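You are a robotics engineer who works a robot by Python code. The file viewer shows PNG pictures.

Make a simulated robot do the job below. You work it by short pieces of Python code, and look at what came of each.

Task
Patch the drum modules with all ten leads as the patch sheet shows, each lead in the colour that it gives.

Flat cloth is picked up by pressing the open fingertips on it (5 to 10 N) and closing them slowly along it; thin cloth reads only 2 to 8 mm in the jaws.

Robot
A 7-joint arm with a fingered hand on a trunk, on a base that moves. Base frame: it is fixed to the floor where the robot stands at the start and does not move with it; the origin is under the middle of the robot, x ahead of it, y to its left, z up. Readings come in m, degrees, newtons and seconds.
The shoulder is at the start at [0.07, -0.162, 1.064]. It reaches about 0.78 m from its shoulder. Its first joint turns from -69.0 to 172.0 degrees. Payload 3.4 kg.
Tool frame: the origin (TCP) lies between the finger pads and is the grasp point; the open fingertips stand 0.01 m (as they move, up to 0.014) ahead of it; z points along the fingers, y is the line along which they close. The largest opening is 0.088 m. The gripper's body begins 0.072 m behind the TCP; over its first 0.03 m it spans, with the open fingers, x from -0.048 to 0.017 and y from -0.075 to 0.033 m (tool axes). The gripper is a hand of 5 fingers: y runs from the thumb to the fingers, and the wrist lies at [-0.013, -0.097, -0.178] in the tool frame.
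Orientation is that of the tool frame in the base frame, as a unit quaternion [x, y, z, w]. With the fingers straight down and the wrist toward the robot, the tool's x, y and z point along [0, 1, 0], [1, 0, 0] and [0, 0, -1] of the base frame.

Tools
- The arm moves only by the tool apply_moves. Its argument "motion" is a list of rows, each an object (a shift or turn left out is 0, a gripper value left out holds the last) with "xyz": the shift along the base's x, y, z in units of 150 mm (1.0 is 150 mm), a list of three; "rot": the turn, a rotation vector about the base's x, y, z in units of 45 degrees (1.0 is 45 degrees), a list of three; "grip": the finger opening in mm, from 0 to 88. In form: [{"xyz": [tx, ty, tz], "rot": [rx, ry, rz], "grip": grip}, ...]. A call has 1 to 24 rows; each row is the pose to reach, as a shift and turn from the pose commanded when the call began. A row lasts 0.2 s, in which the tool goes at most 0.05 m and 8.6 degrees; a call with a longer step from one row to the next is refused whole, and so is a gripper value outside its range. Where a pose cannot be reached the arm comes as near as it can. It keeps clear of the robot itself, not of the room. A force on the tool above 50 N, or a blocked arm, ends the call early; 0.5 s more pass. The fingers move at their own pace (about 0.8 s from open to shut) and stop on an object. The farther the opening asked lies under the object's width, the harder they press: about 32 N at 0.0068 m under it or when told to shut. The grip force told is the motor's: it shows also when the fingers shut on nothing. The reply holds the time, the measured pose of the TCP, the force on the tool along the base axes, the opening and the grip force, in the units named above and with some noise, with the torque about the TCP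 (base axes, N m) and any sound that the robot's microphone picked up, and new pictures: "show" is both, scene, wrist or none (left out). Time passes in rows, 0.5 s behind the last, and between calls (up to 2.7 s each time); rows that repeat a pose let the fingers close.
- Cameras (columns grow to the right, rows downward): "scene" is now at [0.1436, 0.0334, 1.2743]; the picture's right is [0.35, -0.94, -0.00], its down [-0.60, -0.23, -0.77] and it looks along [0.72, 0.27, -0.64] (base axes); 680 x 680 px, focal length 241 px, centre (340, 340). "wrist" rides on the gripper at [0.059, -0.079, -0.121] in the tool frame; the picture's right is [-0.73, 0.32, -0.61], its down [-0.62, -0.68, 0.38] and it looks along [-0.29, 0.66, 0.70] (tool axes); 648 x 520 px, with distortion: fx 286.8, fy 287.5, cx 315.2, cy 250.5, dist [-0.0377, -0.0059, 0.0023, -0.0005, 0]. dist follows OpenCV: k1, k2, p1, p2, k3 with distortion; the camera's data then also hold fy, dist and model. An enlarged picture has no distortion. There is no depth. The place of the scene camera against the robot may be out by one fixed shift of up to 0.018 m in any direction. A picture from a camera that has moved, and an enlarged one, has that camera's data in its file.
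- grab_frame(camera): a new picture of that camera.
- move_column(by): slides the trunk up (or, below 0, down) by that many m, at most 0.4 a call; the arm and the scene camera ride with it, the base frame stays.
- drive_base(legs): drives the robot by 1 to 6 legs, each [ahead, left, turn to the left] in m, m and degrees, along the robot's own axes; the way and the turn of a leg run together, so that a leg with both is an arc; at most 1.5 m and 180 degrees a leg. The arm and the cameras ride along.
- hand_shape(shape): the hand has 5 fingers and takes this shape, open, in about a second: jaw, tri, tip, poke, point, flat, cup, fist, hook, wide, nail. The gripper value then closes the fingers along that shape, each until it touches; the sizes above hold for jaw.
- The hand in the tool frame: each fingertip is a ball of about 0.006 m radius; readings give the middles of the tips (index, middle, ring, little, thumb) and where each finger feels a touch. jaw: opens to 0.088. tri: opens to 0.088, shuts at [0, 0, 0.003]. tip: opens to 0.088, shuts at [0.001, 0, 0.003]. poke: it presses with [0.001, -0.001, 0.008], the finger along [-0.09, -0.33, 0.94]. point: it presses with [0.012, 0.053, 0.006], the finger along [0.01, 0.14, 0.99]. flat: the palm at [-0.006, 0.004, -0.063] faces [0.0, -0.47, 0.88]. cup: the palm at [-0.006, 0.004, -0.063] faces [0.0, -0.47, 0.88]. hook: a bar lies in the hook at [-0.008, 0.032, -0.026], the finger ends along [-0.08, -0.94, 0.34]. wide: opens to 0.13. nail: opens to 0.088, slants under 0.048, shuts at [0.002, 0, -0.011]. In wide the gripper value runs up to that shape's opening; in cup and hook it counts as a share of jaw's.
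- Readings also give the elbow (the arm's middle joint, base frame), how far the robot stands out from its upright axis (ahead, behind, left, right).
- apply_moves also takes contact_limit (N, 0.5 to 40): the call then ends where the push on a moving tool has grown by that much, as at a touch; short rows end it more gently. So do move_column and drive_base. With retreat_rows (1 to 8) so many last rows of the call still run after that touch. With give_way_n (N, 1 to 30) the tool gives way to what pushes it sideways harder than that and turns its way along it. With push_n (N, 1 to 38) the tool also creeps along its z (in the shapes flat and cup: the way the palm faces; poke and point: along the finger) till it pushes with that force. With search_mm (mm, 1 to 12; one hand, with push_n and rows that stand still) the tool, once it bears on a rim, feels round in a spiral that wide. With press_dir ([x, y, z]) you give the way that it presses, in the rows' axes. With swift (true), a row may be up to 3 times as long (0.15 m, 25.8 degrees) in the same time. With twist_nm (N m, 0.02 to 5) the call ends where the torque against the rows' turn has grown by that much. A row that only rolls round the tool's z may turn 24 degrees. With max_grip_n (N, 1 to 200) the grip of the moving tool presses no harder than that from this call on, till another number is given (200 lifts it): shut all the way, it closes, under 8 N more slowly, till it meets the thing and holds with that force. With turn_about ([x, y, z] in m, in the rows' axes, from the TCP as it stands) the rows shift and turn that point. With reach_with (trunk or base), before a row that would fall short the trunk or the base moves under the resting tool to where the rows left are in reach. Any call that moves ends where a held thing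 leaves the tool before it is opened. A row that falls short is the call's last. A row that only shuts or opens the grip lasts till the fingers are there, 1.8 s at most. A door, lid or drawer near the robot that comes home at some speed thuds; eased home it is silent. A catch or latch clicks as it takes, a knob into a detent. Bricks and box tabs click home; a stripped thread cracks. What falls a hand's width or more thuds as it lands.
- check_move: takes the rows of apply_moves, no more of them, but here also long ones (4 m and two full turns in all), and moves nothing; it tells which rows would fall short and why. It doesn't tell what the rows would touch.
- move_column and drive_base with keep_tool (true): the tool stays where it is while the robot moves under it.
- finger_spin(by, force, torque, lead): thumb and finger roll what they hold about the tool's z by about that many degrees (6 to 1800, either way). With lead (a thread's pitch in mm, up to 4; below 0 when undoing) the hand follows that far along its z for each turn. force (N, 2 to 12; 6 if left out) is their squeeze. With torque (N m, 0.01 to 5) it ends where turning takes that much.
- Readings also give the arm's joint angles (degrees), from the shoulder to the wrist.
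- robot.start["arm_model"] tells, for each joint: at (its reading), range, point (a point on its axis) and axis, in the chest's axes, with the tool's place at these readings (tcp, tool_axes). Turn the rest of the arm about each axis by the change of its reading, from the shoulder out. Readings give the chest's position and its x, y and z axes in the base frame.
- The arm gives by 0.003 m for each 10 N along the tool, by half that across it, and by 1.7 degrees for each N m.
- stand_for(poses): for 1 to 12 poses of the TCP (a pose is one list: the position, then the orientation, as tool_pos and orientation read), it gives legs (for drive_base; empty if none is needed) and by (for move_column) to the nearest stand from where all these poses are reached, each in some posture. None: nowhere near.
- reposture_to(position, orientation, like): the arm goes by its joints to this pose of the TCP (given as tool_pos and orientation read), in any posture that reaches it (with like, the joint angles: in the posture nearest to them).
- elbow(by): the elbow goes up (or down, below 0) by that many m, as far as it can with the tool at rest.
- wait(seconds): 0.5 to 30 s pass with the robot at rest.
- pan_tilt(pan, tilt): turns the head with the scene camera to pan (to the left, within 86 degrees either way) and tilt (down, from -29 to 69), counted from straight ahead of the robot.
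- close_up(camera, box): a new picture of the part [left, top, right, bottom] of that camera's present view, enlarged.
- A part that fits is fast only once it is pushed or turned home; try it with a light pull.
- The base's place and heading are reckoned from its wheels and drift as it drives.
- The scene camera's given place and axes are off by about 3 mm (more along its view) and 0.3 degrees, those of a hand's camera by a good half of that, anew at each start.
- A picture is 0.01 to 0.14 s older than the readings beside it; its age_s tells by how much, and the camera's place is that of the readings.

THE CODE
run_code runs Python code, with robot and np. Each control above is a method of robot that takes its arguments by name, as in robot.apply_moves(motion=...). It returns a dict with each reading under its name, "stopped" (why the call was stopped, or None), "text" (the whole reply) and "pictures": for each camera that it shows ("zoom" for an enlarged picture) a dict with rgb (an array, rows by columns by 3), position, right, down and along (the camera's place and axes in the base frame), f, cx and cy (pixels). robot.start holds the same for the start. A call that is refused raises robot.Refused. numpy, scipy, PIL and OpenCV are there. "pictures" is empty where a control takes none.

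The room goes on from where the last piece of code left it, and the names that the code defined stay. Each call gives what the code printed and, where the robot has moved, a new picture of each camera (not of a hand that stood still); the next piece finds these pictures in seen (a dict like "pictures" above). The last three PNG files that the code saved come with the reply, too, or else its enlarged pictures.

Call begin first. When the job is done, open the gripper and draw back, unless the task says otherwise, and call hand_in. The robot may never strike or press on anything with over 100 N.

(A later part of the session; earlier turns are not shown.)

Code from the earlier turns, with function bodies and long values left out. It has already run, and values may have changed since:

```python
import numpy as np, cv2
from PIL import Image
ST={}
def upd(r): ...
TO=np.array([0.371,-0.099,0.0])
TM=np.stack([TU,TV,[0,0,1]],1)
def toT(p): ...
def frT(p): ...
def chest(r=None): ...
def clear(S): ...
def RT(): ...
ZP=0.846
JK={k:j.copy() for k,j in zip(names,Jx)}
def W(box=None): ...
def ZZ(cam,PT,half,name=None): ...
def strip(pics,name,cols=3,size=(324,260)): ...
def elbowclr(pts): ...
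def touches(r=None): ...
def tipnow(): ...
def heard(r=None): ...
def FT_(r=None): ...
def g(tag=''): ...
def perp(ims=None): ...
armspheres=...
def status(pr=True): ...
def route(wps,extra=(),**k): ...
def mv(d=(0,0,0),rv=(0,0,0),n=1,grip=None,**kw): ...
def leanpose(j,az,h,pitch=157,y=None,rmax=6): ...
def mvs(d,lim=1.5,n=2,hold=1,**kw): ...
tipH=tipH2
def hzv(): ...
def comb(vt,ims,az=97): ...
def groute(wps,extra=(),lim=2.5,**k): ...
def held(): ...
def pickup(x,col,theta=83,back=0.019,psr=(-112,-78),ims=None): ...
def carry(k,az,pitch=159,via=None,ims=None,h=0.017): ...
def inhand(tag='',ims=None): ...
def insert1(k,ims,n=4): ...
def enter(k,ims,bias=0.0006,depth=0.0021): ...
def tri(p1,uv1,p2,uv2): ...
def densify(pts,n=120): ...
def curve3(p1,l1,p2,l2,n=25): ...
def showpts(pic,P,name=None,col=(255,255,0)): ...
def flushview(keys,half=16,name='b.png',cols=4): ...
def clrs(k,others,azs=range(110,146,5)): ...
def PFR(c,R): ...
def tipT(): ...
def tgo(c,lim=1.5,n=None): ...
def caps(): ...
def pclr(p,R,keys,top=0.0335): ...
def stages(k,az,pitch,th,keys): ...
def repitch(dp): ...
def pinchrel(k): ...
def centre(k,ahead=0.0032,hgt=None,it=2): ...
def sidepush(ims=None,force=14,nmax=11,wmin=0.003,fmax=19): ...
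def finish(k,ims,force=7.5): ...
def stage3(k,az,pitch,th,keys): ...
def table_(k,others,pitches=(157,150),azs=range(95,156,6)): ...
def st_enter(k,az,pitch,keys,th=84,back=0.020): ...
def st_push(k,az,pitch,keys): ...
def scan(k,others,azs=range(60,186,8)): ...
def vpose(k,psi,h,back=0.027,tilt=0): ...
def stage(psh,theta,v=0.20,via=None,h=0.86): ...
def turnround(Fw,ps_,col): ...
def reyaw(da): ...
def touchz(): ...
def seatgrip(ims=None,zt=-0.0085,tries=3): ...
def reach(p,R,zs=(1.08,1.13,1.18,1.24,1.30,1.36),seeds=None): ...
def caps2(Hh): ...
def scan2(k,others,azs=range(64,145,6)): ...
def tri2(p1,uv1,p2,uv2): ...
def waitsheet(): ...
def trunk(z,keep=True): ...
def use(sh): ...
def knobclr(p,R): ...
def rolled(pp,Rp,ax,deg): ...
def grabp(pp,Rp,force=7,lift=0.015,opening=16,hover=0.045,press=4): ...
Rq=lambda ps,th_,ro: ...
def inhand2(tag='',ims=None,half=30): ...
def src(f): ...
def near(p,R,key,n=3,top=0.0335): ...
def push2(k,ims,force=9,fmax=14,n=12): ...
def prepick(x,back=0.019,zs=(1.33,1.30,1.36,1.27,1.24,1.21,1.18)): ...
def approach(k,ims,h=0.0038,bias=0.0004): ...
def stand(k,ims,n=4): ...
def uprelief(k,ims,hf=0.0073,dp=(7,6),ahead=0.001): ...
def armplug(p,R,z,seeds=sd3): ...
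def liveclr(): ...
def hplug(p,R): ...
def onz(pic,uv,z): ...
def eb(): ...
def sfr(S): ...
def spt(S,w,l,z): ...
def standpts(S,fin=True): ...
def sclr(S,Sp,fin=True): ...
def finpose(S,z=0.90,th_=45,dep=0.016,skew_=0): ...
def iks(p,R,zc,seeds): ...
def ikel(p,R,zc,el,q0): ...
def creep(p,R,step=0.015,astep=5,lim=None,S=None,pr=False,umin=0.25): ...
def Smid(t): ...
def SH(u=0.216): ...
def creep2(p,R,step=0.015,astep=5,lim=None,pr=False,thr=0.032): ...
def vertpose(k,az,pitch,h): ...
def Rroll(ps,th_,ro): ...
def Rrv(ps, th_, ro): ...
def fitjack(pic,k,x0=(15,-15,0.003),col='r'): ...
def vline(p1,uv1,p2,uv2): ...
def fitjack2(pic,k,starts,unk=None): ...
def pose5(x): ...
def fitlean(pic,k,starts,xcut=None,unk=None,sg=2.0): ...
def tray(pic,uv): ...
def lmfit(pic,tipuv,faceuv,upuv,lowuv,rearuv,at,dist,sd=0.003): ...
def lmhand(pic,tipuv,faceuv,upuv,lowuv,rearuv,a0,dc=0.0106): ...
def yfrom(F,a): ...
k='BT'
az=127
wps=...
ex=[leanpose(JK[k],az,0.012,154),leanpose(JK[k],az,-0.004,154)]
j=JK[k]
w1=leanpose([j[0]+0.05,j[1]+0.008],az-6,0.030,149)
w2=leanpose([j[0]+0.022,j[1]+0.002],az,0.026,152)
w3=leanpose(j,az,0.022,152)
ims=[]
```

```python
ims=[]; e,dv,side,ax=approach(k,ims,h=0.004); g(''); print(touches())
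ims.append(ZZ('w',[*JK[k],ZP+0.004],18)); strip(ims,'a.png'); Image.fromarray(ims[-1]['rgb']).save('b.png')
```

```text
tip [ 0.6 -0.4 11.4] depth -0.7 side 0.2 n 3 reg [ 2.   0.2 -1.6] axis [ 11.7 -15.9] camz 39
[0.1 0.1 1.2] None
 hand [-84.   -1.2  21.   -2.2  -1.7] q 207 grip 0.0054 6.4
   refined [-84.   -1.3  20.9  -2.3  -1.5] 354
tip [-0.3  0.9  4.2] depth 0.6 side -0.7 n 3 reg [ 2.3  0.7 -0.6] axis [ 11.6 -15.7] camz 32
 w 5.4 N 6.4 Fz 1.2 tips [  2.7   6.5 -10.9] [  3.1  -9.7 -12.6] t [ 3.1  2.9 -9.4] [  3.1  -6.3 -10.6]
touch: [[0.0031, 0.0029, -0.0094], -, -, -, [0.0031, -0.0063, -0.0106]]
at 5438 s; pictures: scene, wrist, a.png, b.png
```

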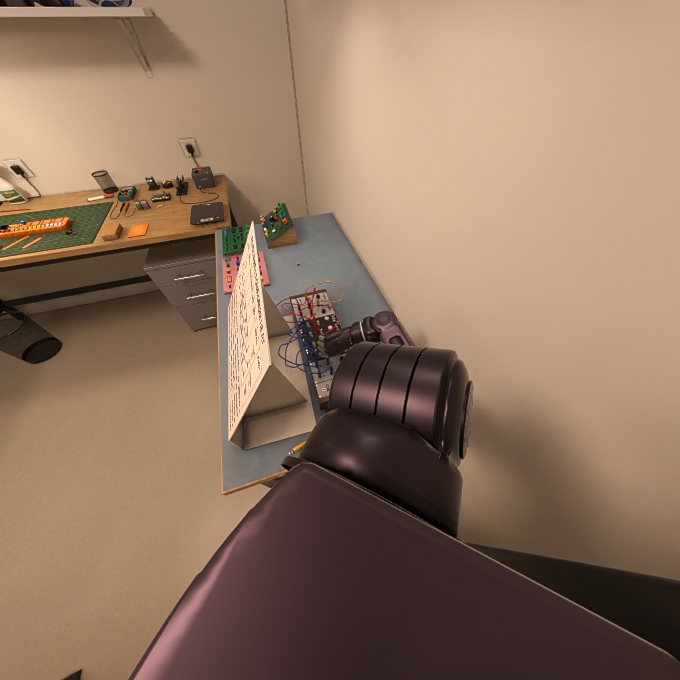

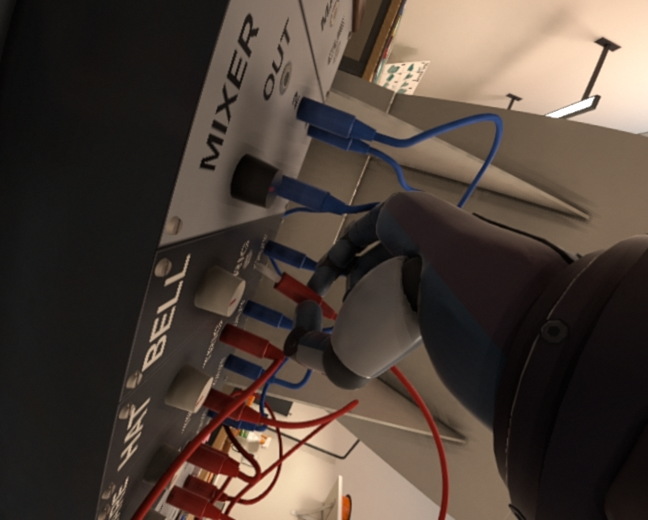

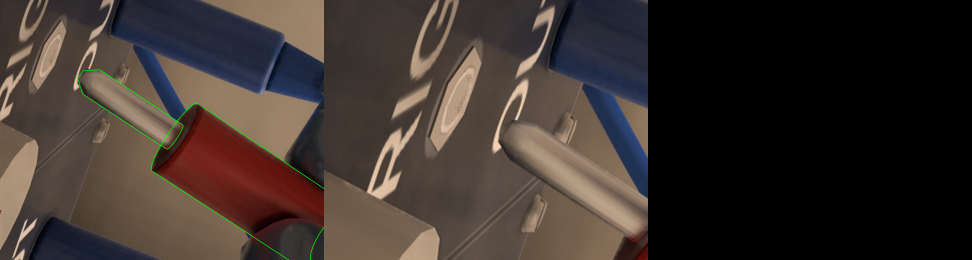

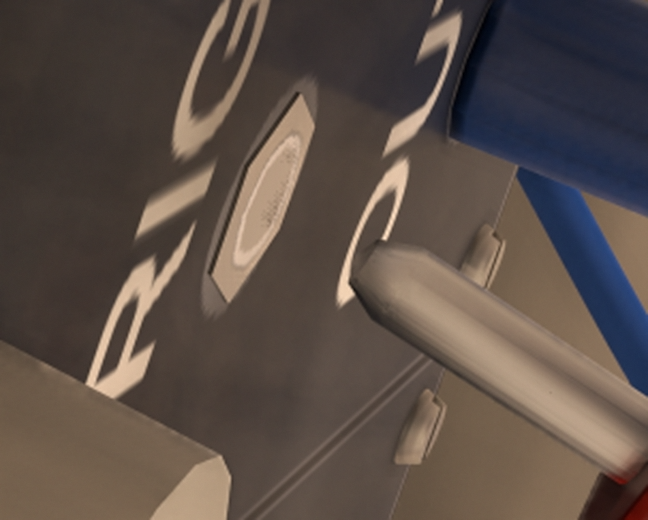

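```python
ims=[]; d=-e+dv*0.0004; d[2]=-0.0013; mvs(d,lim=0); e,dv,side,ax=tipH(k); ims.append(ZZ('w',[*JK[k],ZP+0.004],18))
if np.hypot(*e[:2])<0.0011:
    for i in range(3):
        r=mv([0,0,-0.0012],n=2); print(FT_().round(1),r['grip_width'],end=' | '); ims.append(ZZ('w',[*JK[k],ZP+0.004],18))
        if r['force'][2]>3.5: break
g(''); e,dv,side,ax=tipH(k); strip(ims,'a.png')
```

```text
tip [-0.2 -0.2  2.8] depth 0.1 side 0.2 n 4 reg [ 2.4  1.1 -0.7] axis [ 11.6 -15.8] camz 30
[-0.9 -0.8  1.8] 0.0054 | [-1.4 -0.8  1.7] 0.0054 | [-0.3 -1.   3. ] 0.0054 |  w 5.4 N 5.8 Fz 3.0 tips [  2.7   6.5 -10.9] [  3.1  -9.7 -12.6] t [ 2.8  3.1 -9.1] [  3.6  -6.2 -11.3]
tip [-0.2 -0.8 -0.7] depth -0.1 side 0.8 n 4 reg [1.  1.4 0.2] axis [ 11.5 -15.9] camz 27
at 5441 s; pictures: scene, wrist, a.png
```

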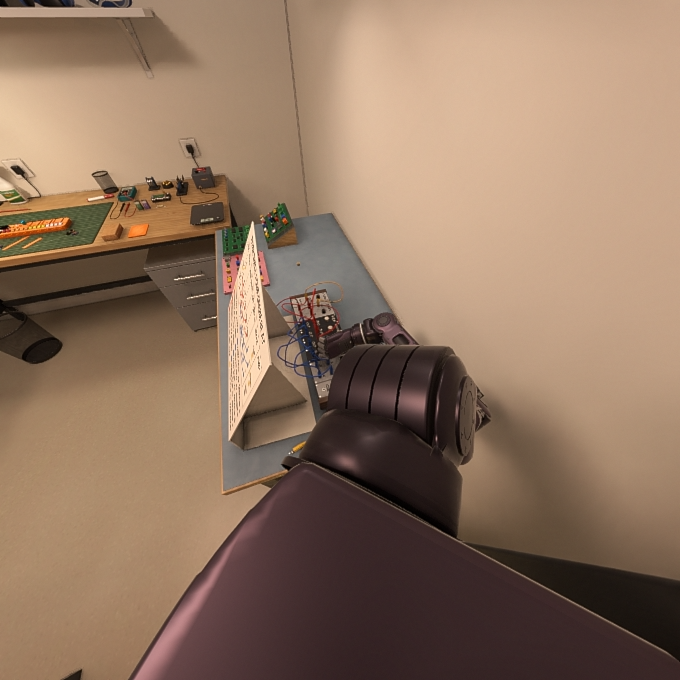

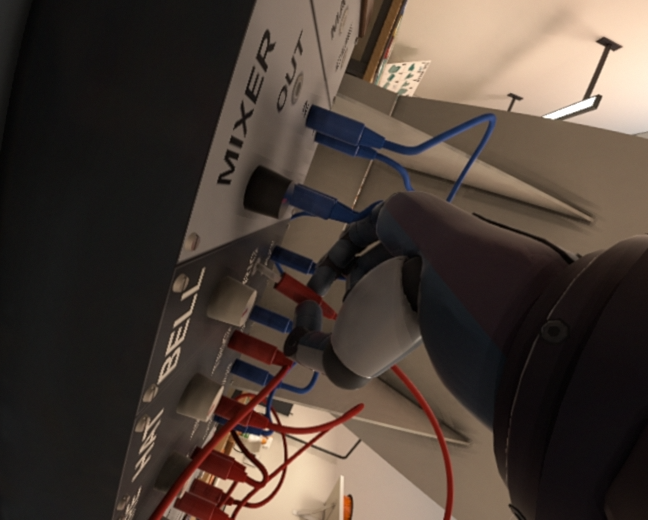

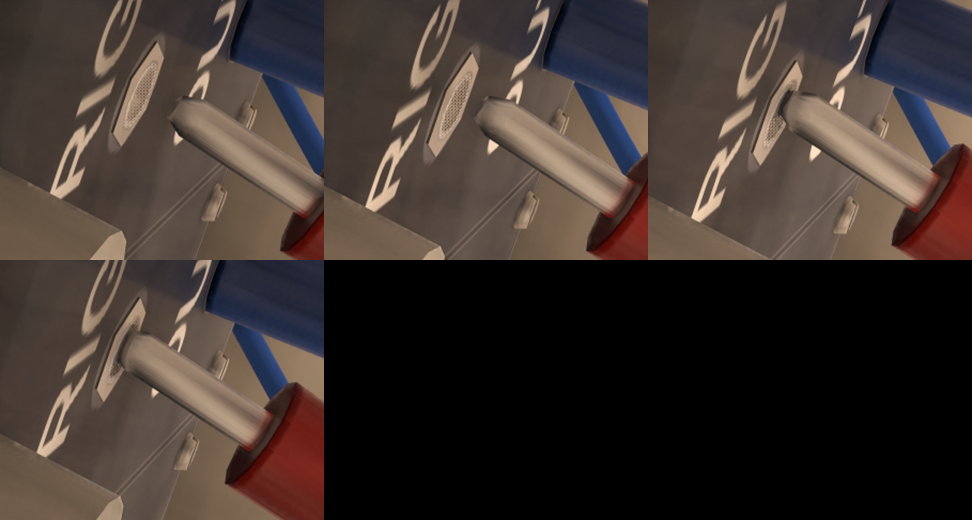

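```python
eb(); ims=[]
r=mv([0.0003,0.0003,-0.0011],n=2); print(FT_().round(1),r['grip_width']); ims.append(ZZ('w',[*JK[k],ZP+0.004],18)); eb()
tp,aw=tipnow(); hd=aw[:2]/np.linalg.norm(aw[:2]); print(hd,np.linalg.norm(aw[:2])*0.0345)
for dh,dz in [(0.003,0.0002),(0.003,0.0)]:
    r=mv(np.r_[hd*dh,dz],n=2); print(FT_().round(1),end=' '); g(''); ims.append(W([225,235,345,331]))
eb(); strip(ims,'a.png')
```

```text
elbow [ 0.492 -0.042  1.014] [ -30.   25.   44.   90.  109.  -68. -161.] 1.259 None []
[-1.  -0.7  1.6] 0.0054
elbow [ 0.492 -0.042  1.014] [ -30.   25.   44.   90.  109.  -68. -161.] 1.259 None []
[ 0.5947 -0.804 ] 0.011825085577321488
[-0.7 -0.2  2.6]  w 5.4 N 6.0 Fz 2.6 tips [  2.7   6.5 -10.9] [  3.1  -9.7 -12.6] t [ 2.4  2.4 -8.5] [ 1.8 -6.3 -9.5]
[-0.8  0.9  2.9]  w 5.3 N 6.1 Fz 2.9 tips [  2.7   6.5 -10.9] [  2.   -9.6 -11.4] t [ 3.2  2.7 -9.4] [ 2.2 -5.4 -9.7]
elbow [ 0.496 -0.044  1.01 ] [ -30.   24.   44.   90.  109.  -69. -161.] 1.259 None []
at 5443 s; pictures: scene, wrist, a.png
```

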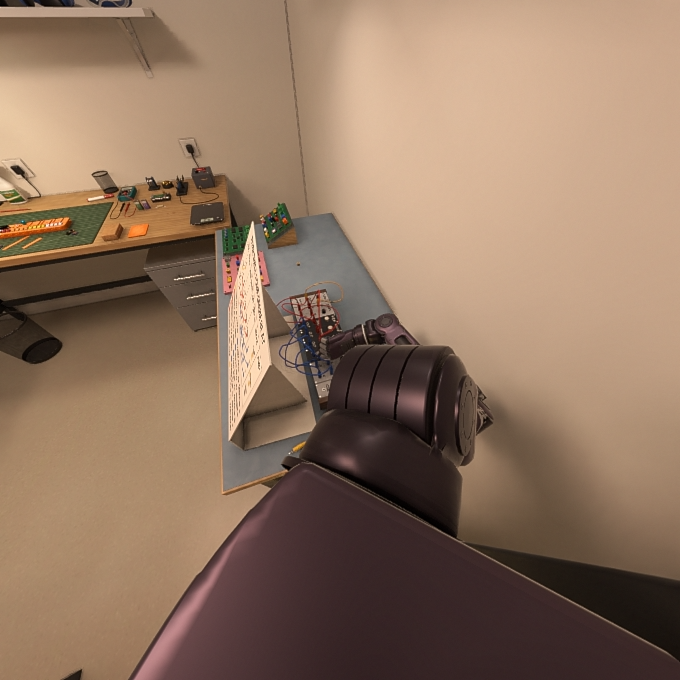

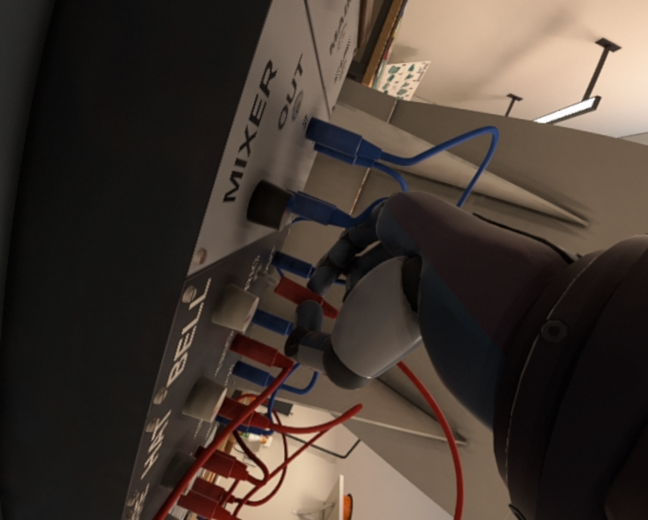

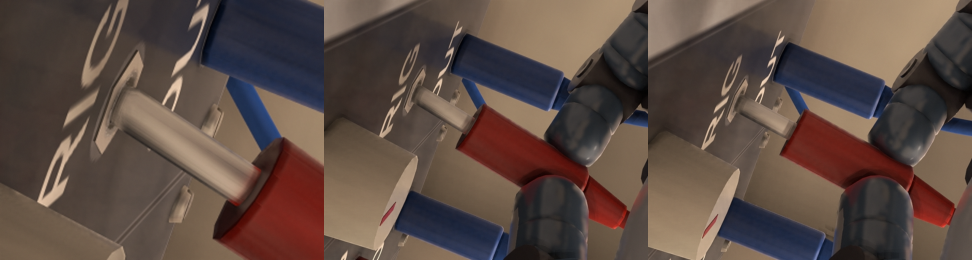

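```python
ims=[]
for dh,dz in [(0.003,-0.0002),(0.003,-0.0004),(0.0005,-0.0012),(0,-0.0012)]:
    r=mv(np.r_[hd*dh,dz],n=2); print(FT_().round(1),heard(),end=' '); g(''); ims.append(W([225,235,345,331]))
    if r['force'][2]>6: break
eb(); pinchrel(k); ims.append(ZZ('w',[*JK[k],ZP+0.004],18)); strip(ims,'a.png')
```

```text
[-1.7  2.6  1. ] []  w 5.3 N 6.5 Fz 1.0 tips [  2.7   6.5 -10.9] [  2.   -9.6 -11.4] t [ 3.2  3.4 -8.8] [ 3.8 -6.1 -9.7]
[-0.6  2.5  1.3] []  w 5.4 N 5.8 Fz 1.3 tips [  2.7   6.5 -10.9] [  2.   -9.6 -11.4] t [ 2.8  2.9 -8.1] [ 3.5 -6.  -9. ]
[-0.4  3.2  2.5] []  w 5.4 N 5.9 Fz 2.5 tips [  2.7   6.5 -10.9] [  2.   -9.6 -11.4] t [ 3.1  3.  -8.3] [ 2.5 -5.7 -8.3]
[0.2 2.6 3.9] []  w 5.4 N 6.2 Fz 3.9 tips [  2.7   6.5 -10.9] [  2.   -9.6 -11.4] t [ 3.3  2.6 -8. ] [ 2.5 -6.3 -8.9]
elbow [ 0.494 -0.054  1.013] [ -31.   24.   45.   91.  109.  -69. -162.] 1.259 None []
n 4 jack ahead 2.6 side -0.4 pinch height 29.5
at 5446 s; pictures: scene, wrist, a.png
```

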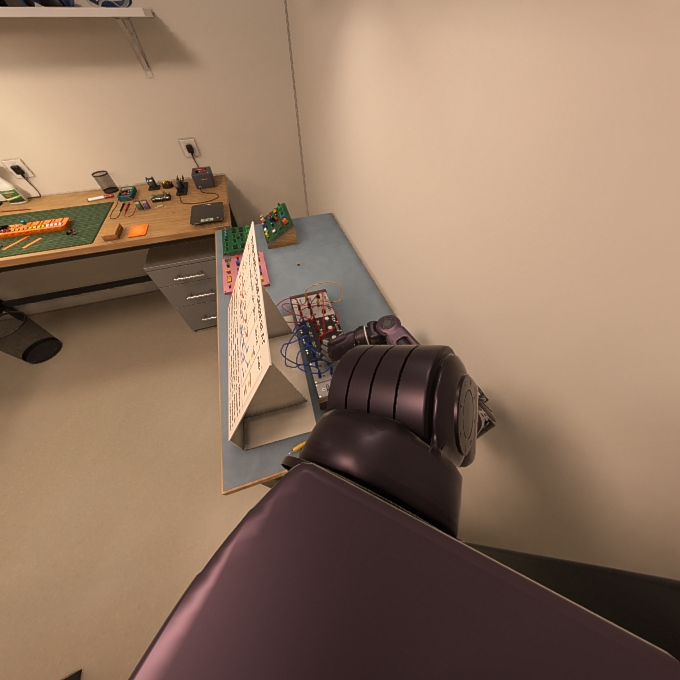

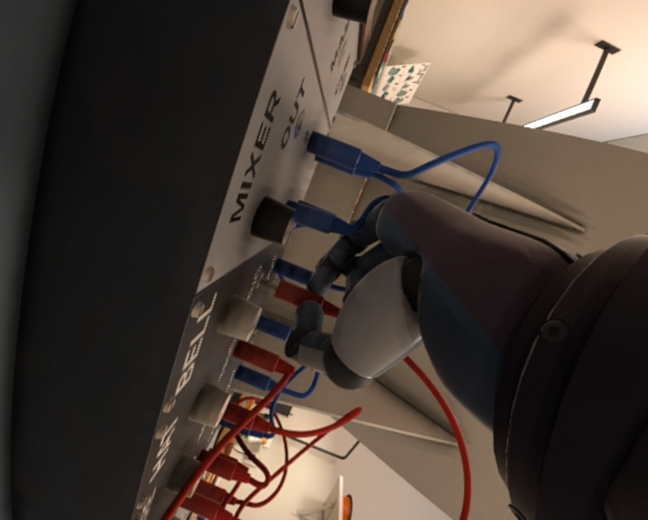

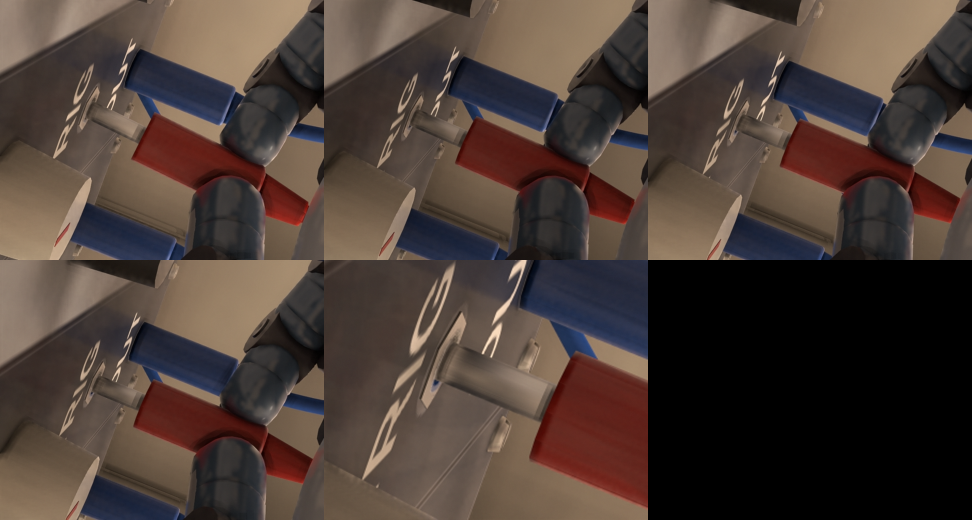

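```python
ims=[]; r=mv(grip=11,n=3,max_grip_n=5); r=mvs([0,0,0.007],lim=0,n=3); print(FT_().round(1))
upd(robot.elbow(by=-0.015)); eb()
for d_ in (7,6): repitch(d_); eb()
d=centre(k,ahead=0.0,hgt=0.0085+0.0275,it=3); pinchrel(k); pitch=180-np.degrees(np.arcsin(-RT().apply([0,0,1])[2]))
ST['y']=np.array([-(pitch-90),-1,0.027,-0.002,-0.001]); o=perp(ims); status(); ims.append(W([225,235,345,331])); strip(ims,'a.png')
```

```text
[-0.7  1.4  0.3]
elbow [ 0.48  -0.057  1.002] [ -28.   21.   49.   92.  104.  -74. -160.] 1.259 None []
pitch 146.9609895746578
elbow [ 0.505 -0.043  1.025] [ -32.   26.   44.   94.  105.  -68. -152.] 1.259 None []
pitch 141.10166236201806
elbow [ 0.515 -0.034  1.033] [ -33.   30.   43.   96.  102.  -68. -144.] 1.259 None []
n 4 jack ahead 2.7 side -2.0 pinch height 35.4
n 4 jack ahead 0.4 side -0.5 pinch height 36.7
n 4 jack ahead 0.2 side -0.1 pinch height 36.5
n 4 jack ahead 0.1 side -0.3 pinch height 36.4
 hand [-45.5   3.9  26.6  -2.1   0.9] q 167 grip 0.012 0.0
outward offset mm 2.2 back 26.8
TCP [0.309 0.273 0.878] zc 1.26 J [ -33.   30.   43.   95.  102.  -68. -144.] arm {'wall': 0.031} hand {}
at 5456 s; pictures: scene, wrist, a.png
```

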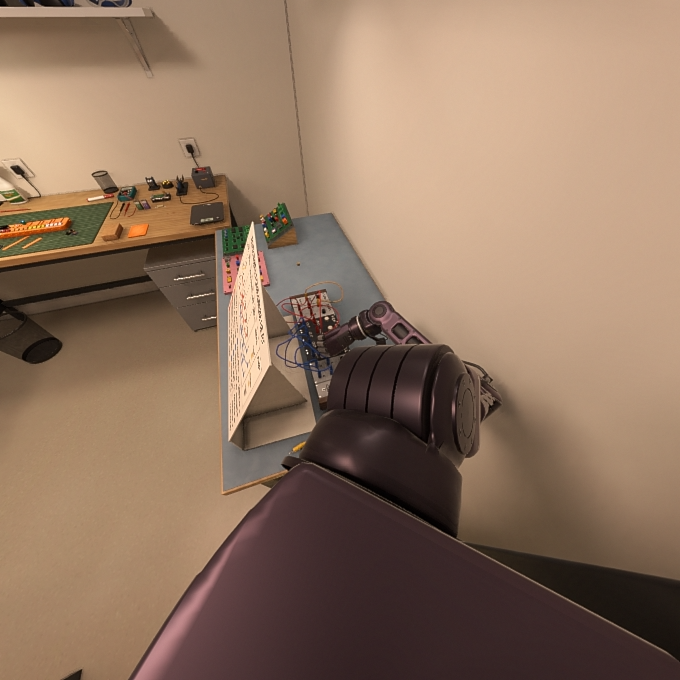

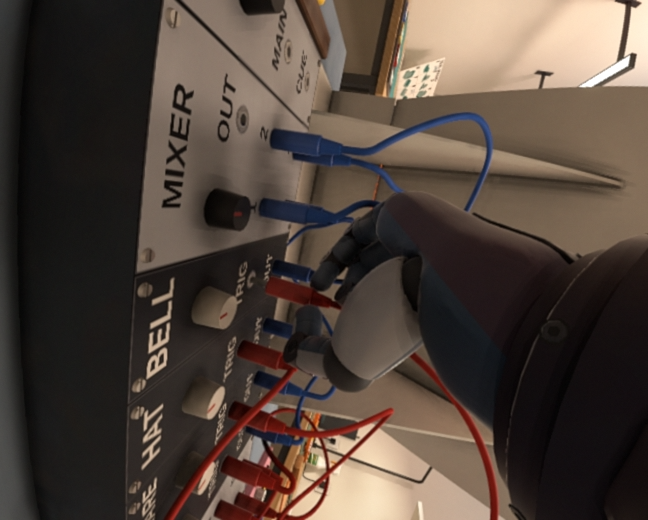

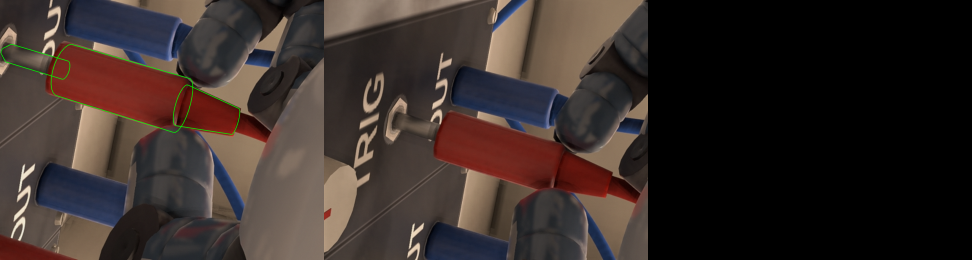

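```python
r=mv(grip=0,n=7,max_grip_n=4); g('closed'); print(FT_().round(1)); d=pinchrel(k); eb(); Image.fromarray(W([225,235,345,331])['rgb']).save('b.png')
```

```text
closed w 4.6 N 4.1 Fz 2.3 tips [ 4.2  7.5 -9.5] [  1.8 -10.3 -11. ] t [ 4.   3.1 -6.8] [ 4.2 -6.2 -6.3]
[ 0.4 -0.   2.3]
n 4 jack ahead 0.1 side 1.1 pinch height 35.3
elbow [ 0.515 -0.031  1.03 ] [ -33.   30.   43.   95.  102.  -68. -143.] 1.259 None []
at 5458 s; pictures: scene, wrist, b.png
```

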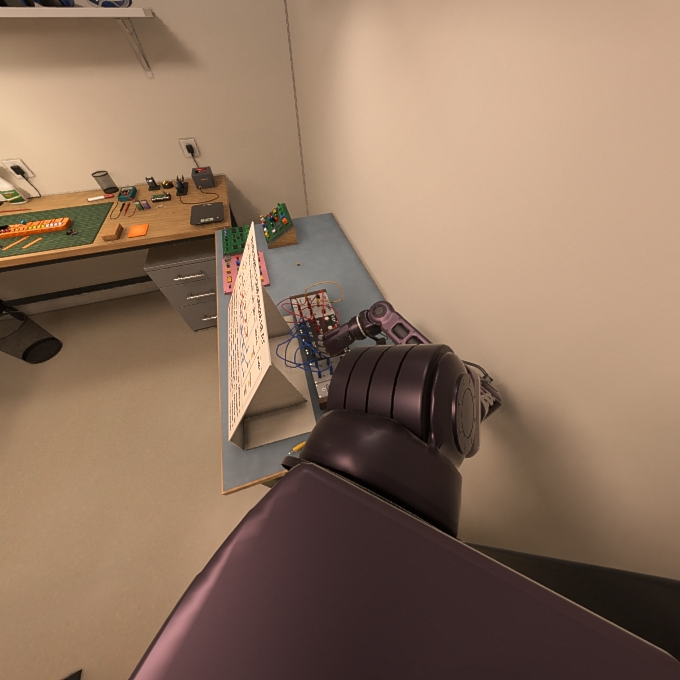

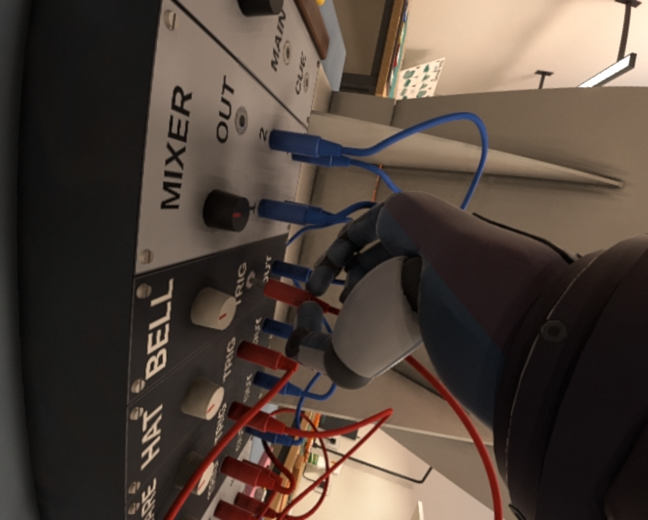

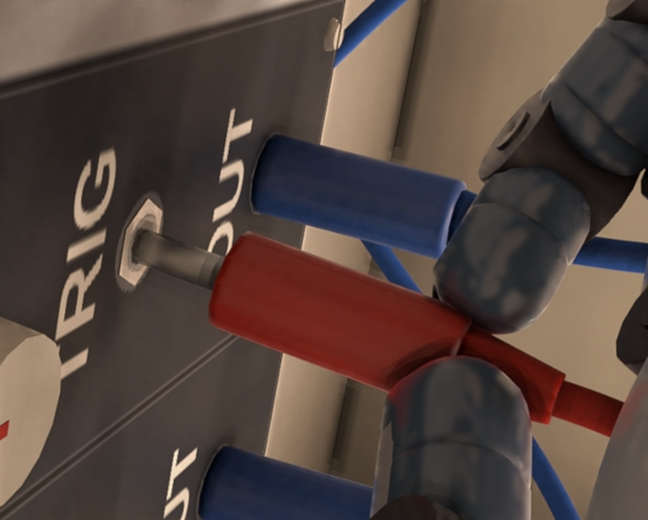

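```python
r=mv(grip=11,n=3,max_grip_n=5); d=centre(k,ahead=-0.0012,hgt=0.0378,it=3); ims=[]; o=perp(ims)
r=mv(grip=0,n=7,max_grip_n=4); g('closed'); print(FT_().round(1)); d=pinchrel(k); eb(); Image.fromarray(W([225,235,345,331])['rgb']).save('b.png')
```

```text
n 4 jack ahead -0.6 side -0.3 pinch height 35.7
n 4 jack ahead -1.0 side 0.1 pinch height 37.1
n 4 jack ahead -0.9 side 1.3 pinch height 37.7
 hand [-58.3  -2.   28.6  -2.5   0.2] q 152 grip 0.0111 0.1
outward offset mm 2.3 back 28.3
closed w 3.2 N 2.9 Fz 1.5 tips [ 2.3  7.4 -9.7] [  1.4  -9.5 -10.7] t [ 6.2  3.7 -5.2] [ 4.1 -5.  -8.4]
[-0.1  0.   1.5]
n 4 jack ahead -1.8 side 0.4 pinch height 38.7
elbow [ 0.515 -0.029  1.034] [ -33.   30.   43.   96.  102.  -68. -143.] 1.259 None []
at 5464 s; pictures: scene, wrist, b.png
```

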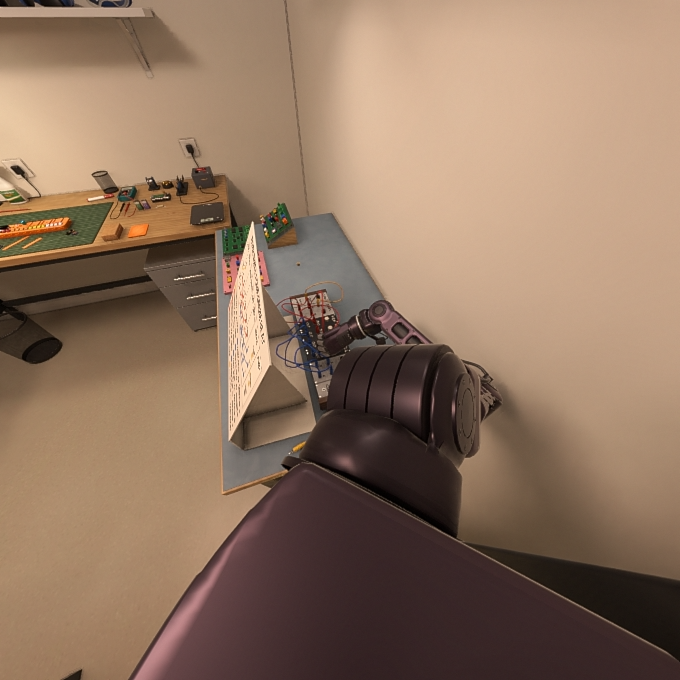

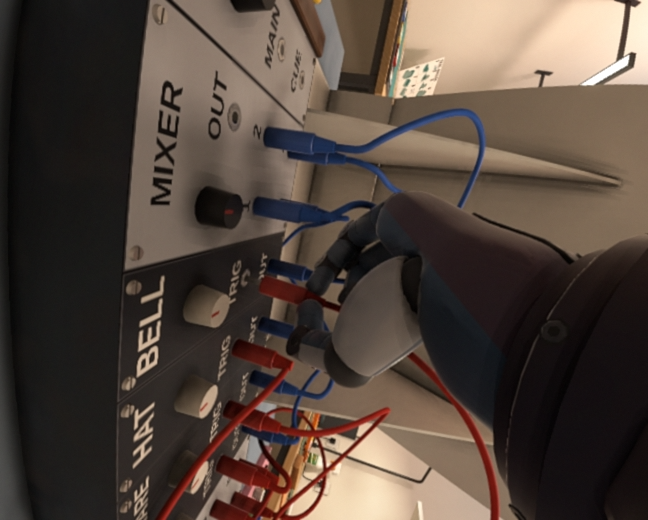

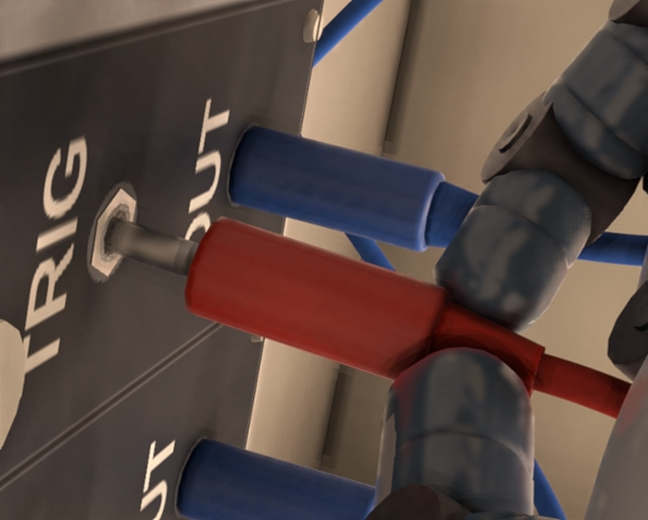

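```python
r=mv(-hzv()*0.0026,n=2); d=pinchrel(k); ims=[]; ST['col']='r'; snap=push2(k,ims,force=9,n=14); g(''); eb(); strip(ims,'a.png'); Image.fromarray(W([225,235,345,331])['rgb']).save('b.png')
```

```text
n 4 jack ahead 1.3 side 0.1 pinch height 37.6
firm w 3.3 N 3.5 Fz 0.4 tips [  2.7   6.6 -10.2] [  1.4  -9.5 -10.7] t [ 4.4  2.6 -7.3] [ 3.4 -5.  -7.1]
0 [-0.9 -0.1  3.4] 0.0032 [] | 1 [0.1 0.1 3.1] 0.0029 [] | 2 [-0.1 -0.1  2.5] 0.0028 [] | 3 [0.2 1.  3.4] 0.0028 [] | 4 [-0.7  0.6  4.1] 0.0028 [] | 5 [-0.8 -0.3  4.6] 0.0028 [] | 6 [-0.5 -1.4  6.7] 0.0028 [] | 7 [-1.1 -1.   8.6] 0.0029 [] | 8 [-1.8 -0.4 10. ] 0.0031 [] | 9 [-0.8  0.3  8.4] 0.0031 ['heard: snap'] | 10 [-0.1  0.   7.8] 0.0031 [] | 11 [-0.9 -1.3 12.1] 0.0031 [] | snap True
unloaded [-0.7, -0.2, -0.8]
 w 2.3 N 3.5 Fz -0.8 tips [  2.7   6.6 -10.2] [  2.   -9.  -11.8] t [ 5.5  3.4 -6.9] [ 3.3 -4.8 -8.7]
elbow [ 0.511 -0.032  1.03 ] [ -32.   29.   42.   94.  102.  -68. -145.] 1.259 None []
at 5475 s; pictures: scene, wrist, a.png, b.png
```

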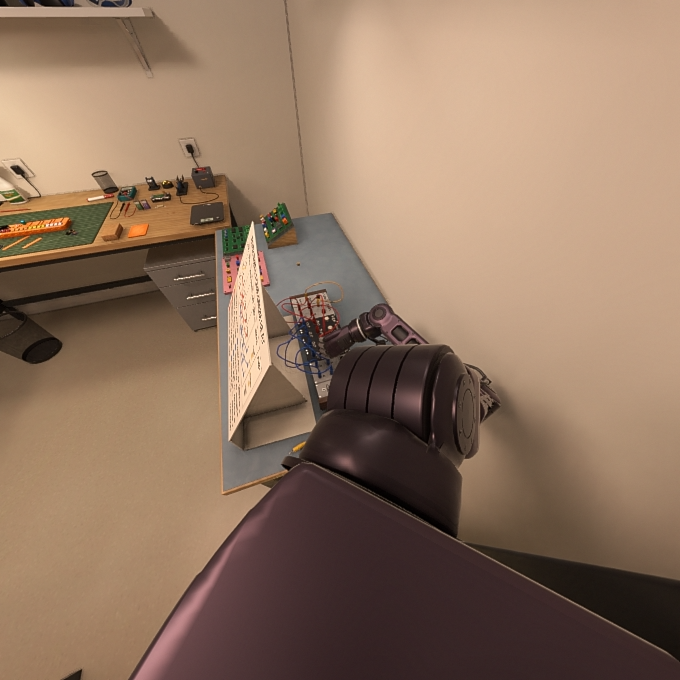

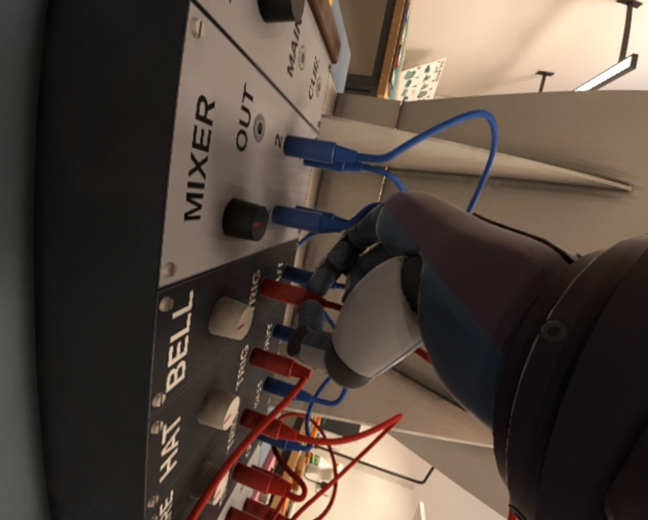

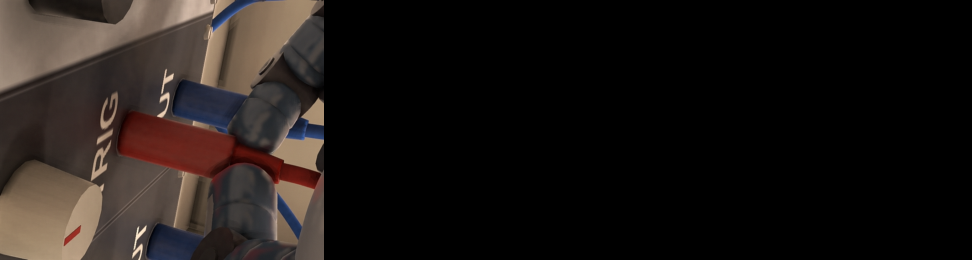

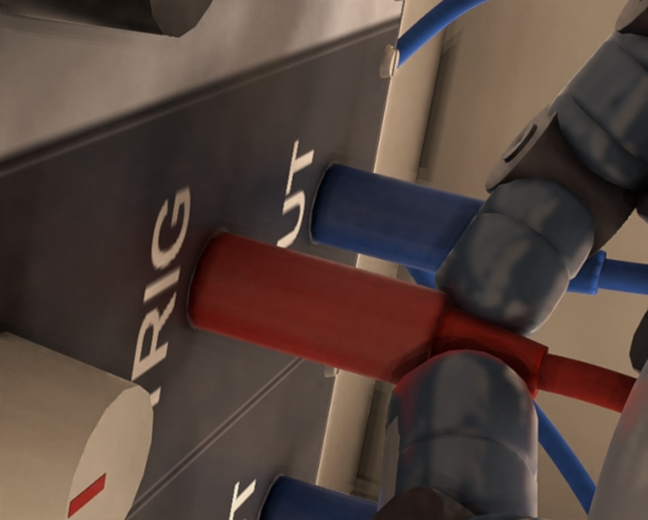

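```python
r=mv(grip=15,n=4,max_grip_n=5); print(FT_().round(1),touches())
upd(robot.elbow(by=-0.025)); eb()
hz=hzv(); ims=[]
for d in ([0,0,0.005],-hz*0.010+[0,0,0.008],-hz*0.014+[0,0,0.008],-hz*0.012+[0,0,0.012]):
    r=mv(d,n=4,contact_limit=2.5); print(FT_().round(1),r['stopped'] and 'STOP',touches()); eb(); ims.append(W([150,130,500,410]))
    if r['stopped']: break
strip(ims,'a.png'); b=ZZ('h',[0.34,0.30,0.88],55,'b.png')
```

```text
[0.  0.3 0.3] none
elbow [ 0.485 -0.037  1.007] [ -27.   24.   47.   94.   95.  -76. -144.] 1.259 None []
[-0.6  0.3 -0.4] None none
elbow [ 0.508 -0.035  1.025] [ -32.   28.   44.   95.  100.  -70. -144.] 1.259 None []
[ 0.5  0.3 -0.4] None none
elbow [ 0.525 -0.038  1.034] [ -36.   30.   44.   98.  103.  -67. -144.] 1.259 None []
[elbow] [-0.9 -0.   0.1] None none
elbow [ 0.502 -0.055  1.016] [ -32.   23.   51.  100.   97.  -77. -141.] 1.259 None []
[elbow] [-0.4 -0.2 -0.8] None none
elbow [ 0.501 -0.064  1.017] [ -33.   22.   54.  103.   97.  -80. -140.] 1.259 None []
at 5484 s; pictures: scene, wrist, a.png, b.png
```

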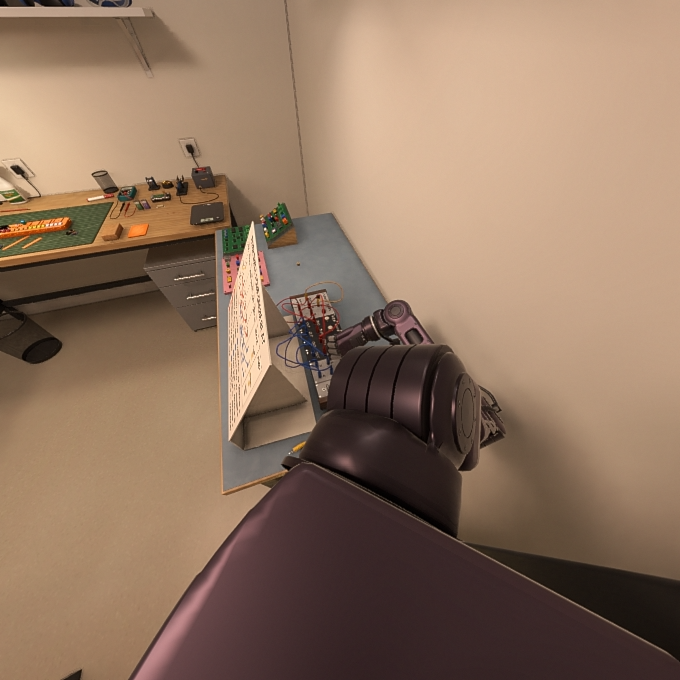

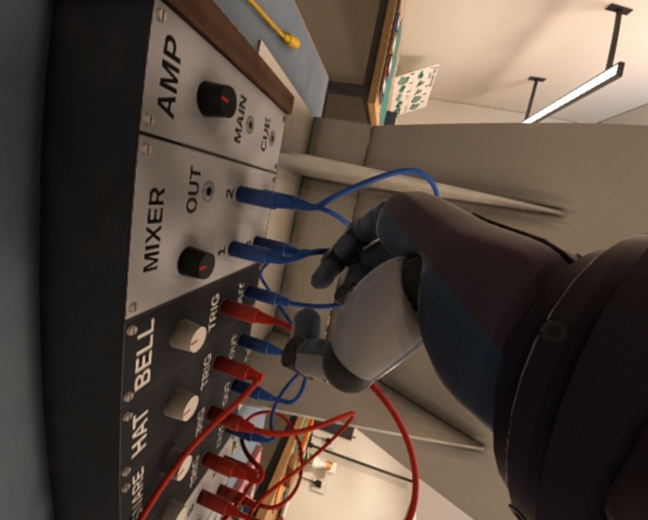

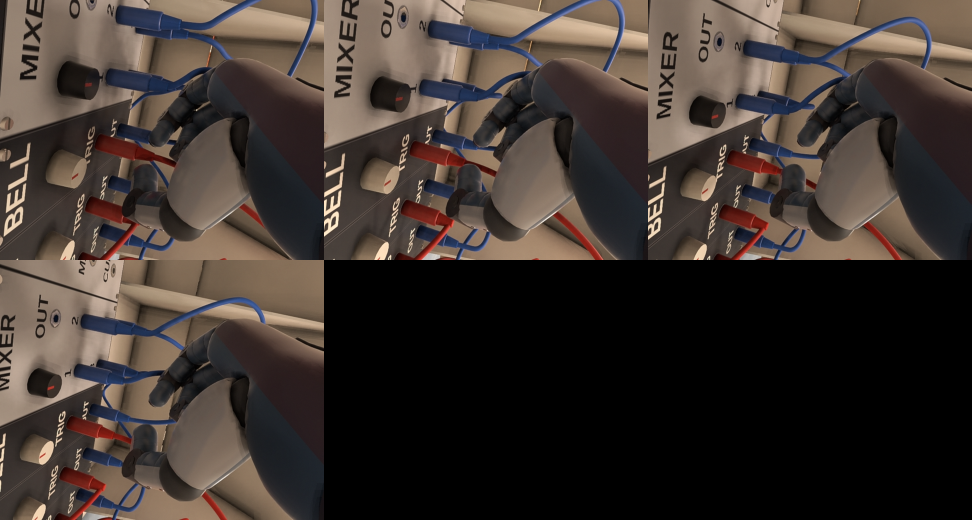

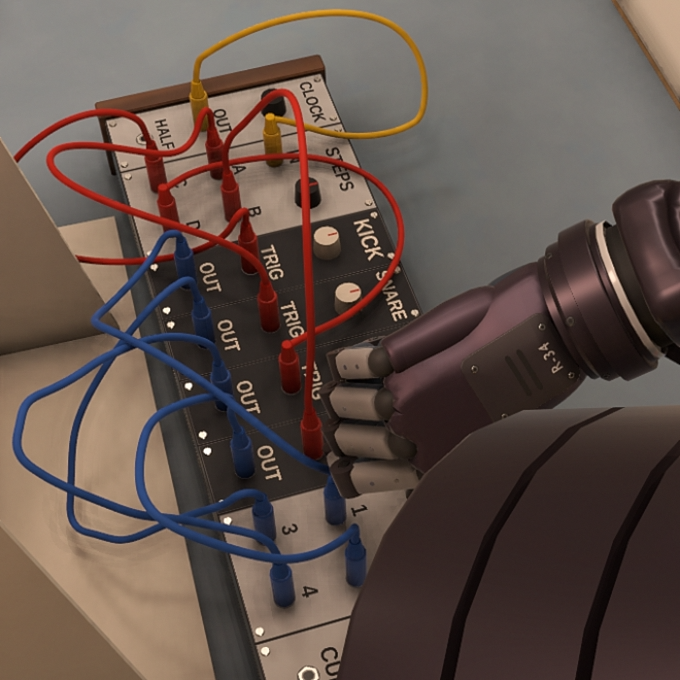

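```python
r=ST['r']; print({k_:v_ for k_,v_ in r.items() if k_ not in ('pictures','text','fingertips')})
print('TO',TO,'TM',TM); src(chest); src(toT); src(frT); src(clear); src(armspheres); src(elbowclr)
Image.fromarray(robot.start['pictures']['scene']['rgb']).save('a.png')
import os,glob; print(os.getcwd(),[f for f in sorted(glob.glob('*.png'),key=os.path.getmtime) if 'zoom' not in f][:60])
```

```text
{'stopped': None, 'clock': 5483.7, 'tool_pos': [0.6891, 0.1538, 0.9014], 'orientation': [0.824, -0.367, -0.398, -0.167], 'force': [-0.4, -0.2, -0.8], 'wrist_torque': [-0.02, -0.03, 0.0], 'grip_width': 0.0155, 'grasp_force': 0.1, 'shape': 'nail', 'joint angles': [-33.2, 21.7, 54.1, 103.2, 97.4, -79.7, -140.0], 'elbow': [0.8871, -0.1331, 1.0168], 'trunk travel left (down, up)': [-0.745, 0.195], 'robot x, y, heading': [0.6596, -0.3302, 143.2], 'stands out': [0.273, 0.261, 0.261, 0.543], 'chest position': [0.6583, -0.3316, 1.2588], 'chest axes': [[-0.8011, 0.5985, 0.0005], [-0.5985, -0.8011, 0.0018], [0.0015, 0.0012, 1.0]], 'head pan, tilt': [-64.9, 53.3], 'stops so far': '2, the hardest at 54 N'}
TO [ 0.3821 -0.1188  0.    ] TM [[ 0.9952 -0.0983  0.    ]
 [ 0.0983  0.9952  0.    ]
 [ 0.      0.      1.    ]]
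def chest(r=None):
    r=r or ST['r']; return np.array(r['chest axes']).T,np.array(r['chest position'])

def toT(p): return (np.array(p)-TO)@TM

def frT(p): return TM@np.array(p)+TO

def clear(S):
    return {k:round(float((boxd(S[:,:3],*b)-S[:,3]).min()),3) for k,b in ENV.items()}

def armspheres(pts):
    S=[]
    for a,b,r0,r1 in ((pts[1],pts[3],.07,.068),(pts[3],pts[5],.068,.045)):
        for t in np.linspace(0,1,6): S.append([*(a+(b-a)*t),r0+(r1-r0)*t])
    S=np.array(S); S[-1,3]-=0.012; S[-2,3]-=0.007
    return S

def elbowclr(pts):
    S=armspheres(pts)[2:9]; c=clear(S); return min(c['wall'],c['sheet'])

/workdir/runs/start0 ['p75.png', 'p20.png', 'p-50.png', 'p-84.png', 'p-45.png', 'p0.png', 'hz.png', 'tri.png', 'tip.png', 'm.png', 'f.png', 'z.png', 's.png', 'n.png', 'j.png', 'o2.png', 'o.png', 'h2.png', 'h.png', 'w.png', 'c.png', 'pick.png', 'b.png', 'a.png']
at 5484 s; pictures: a.png
```

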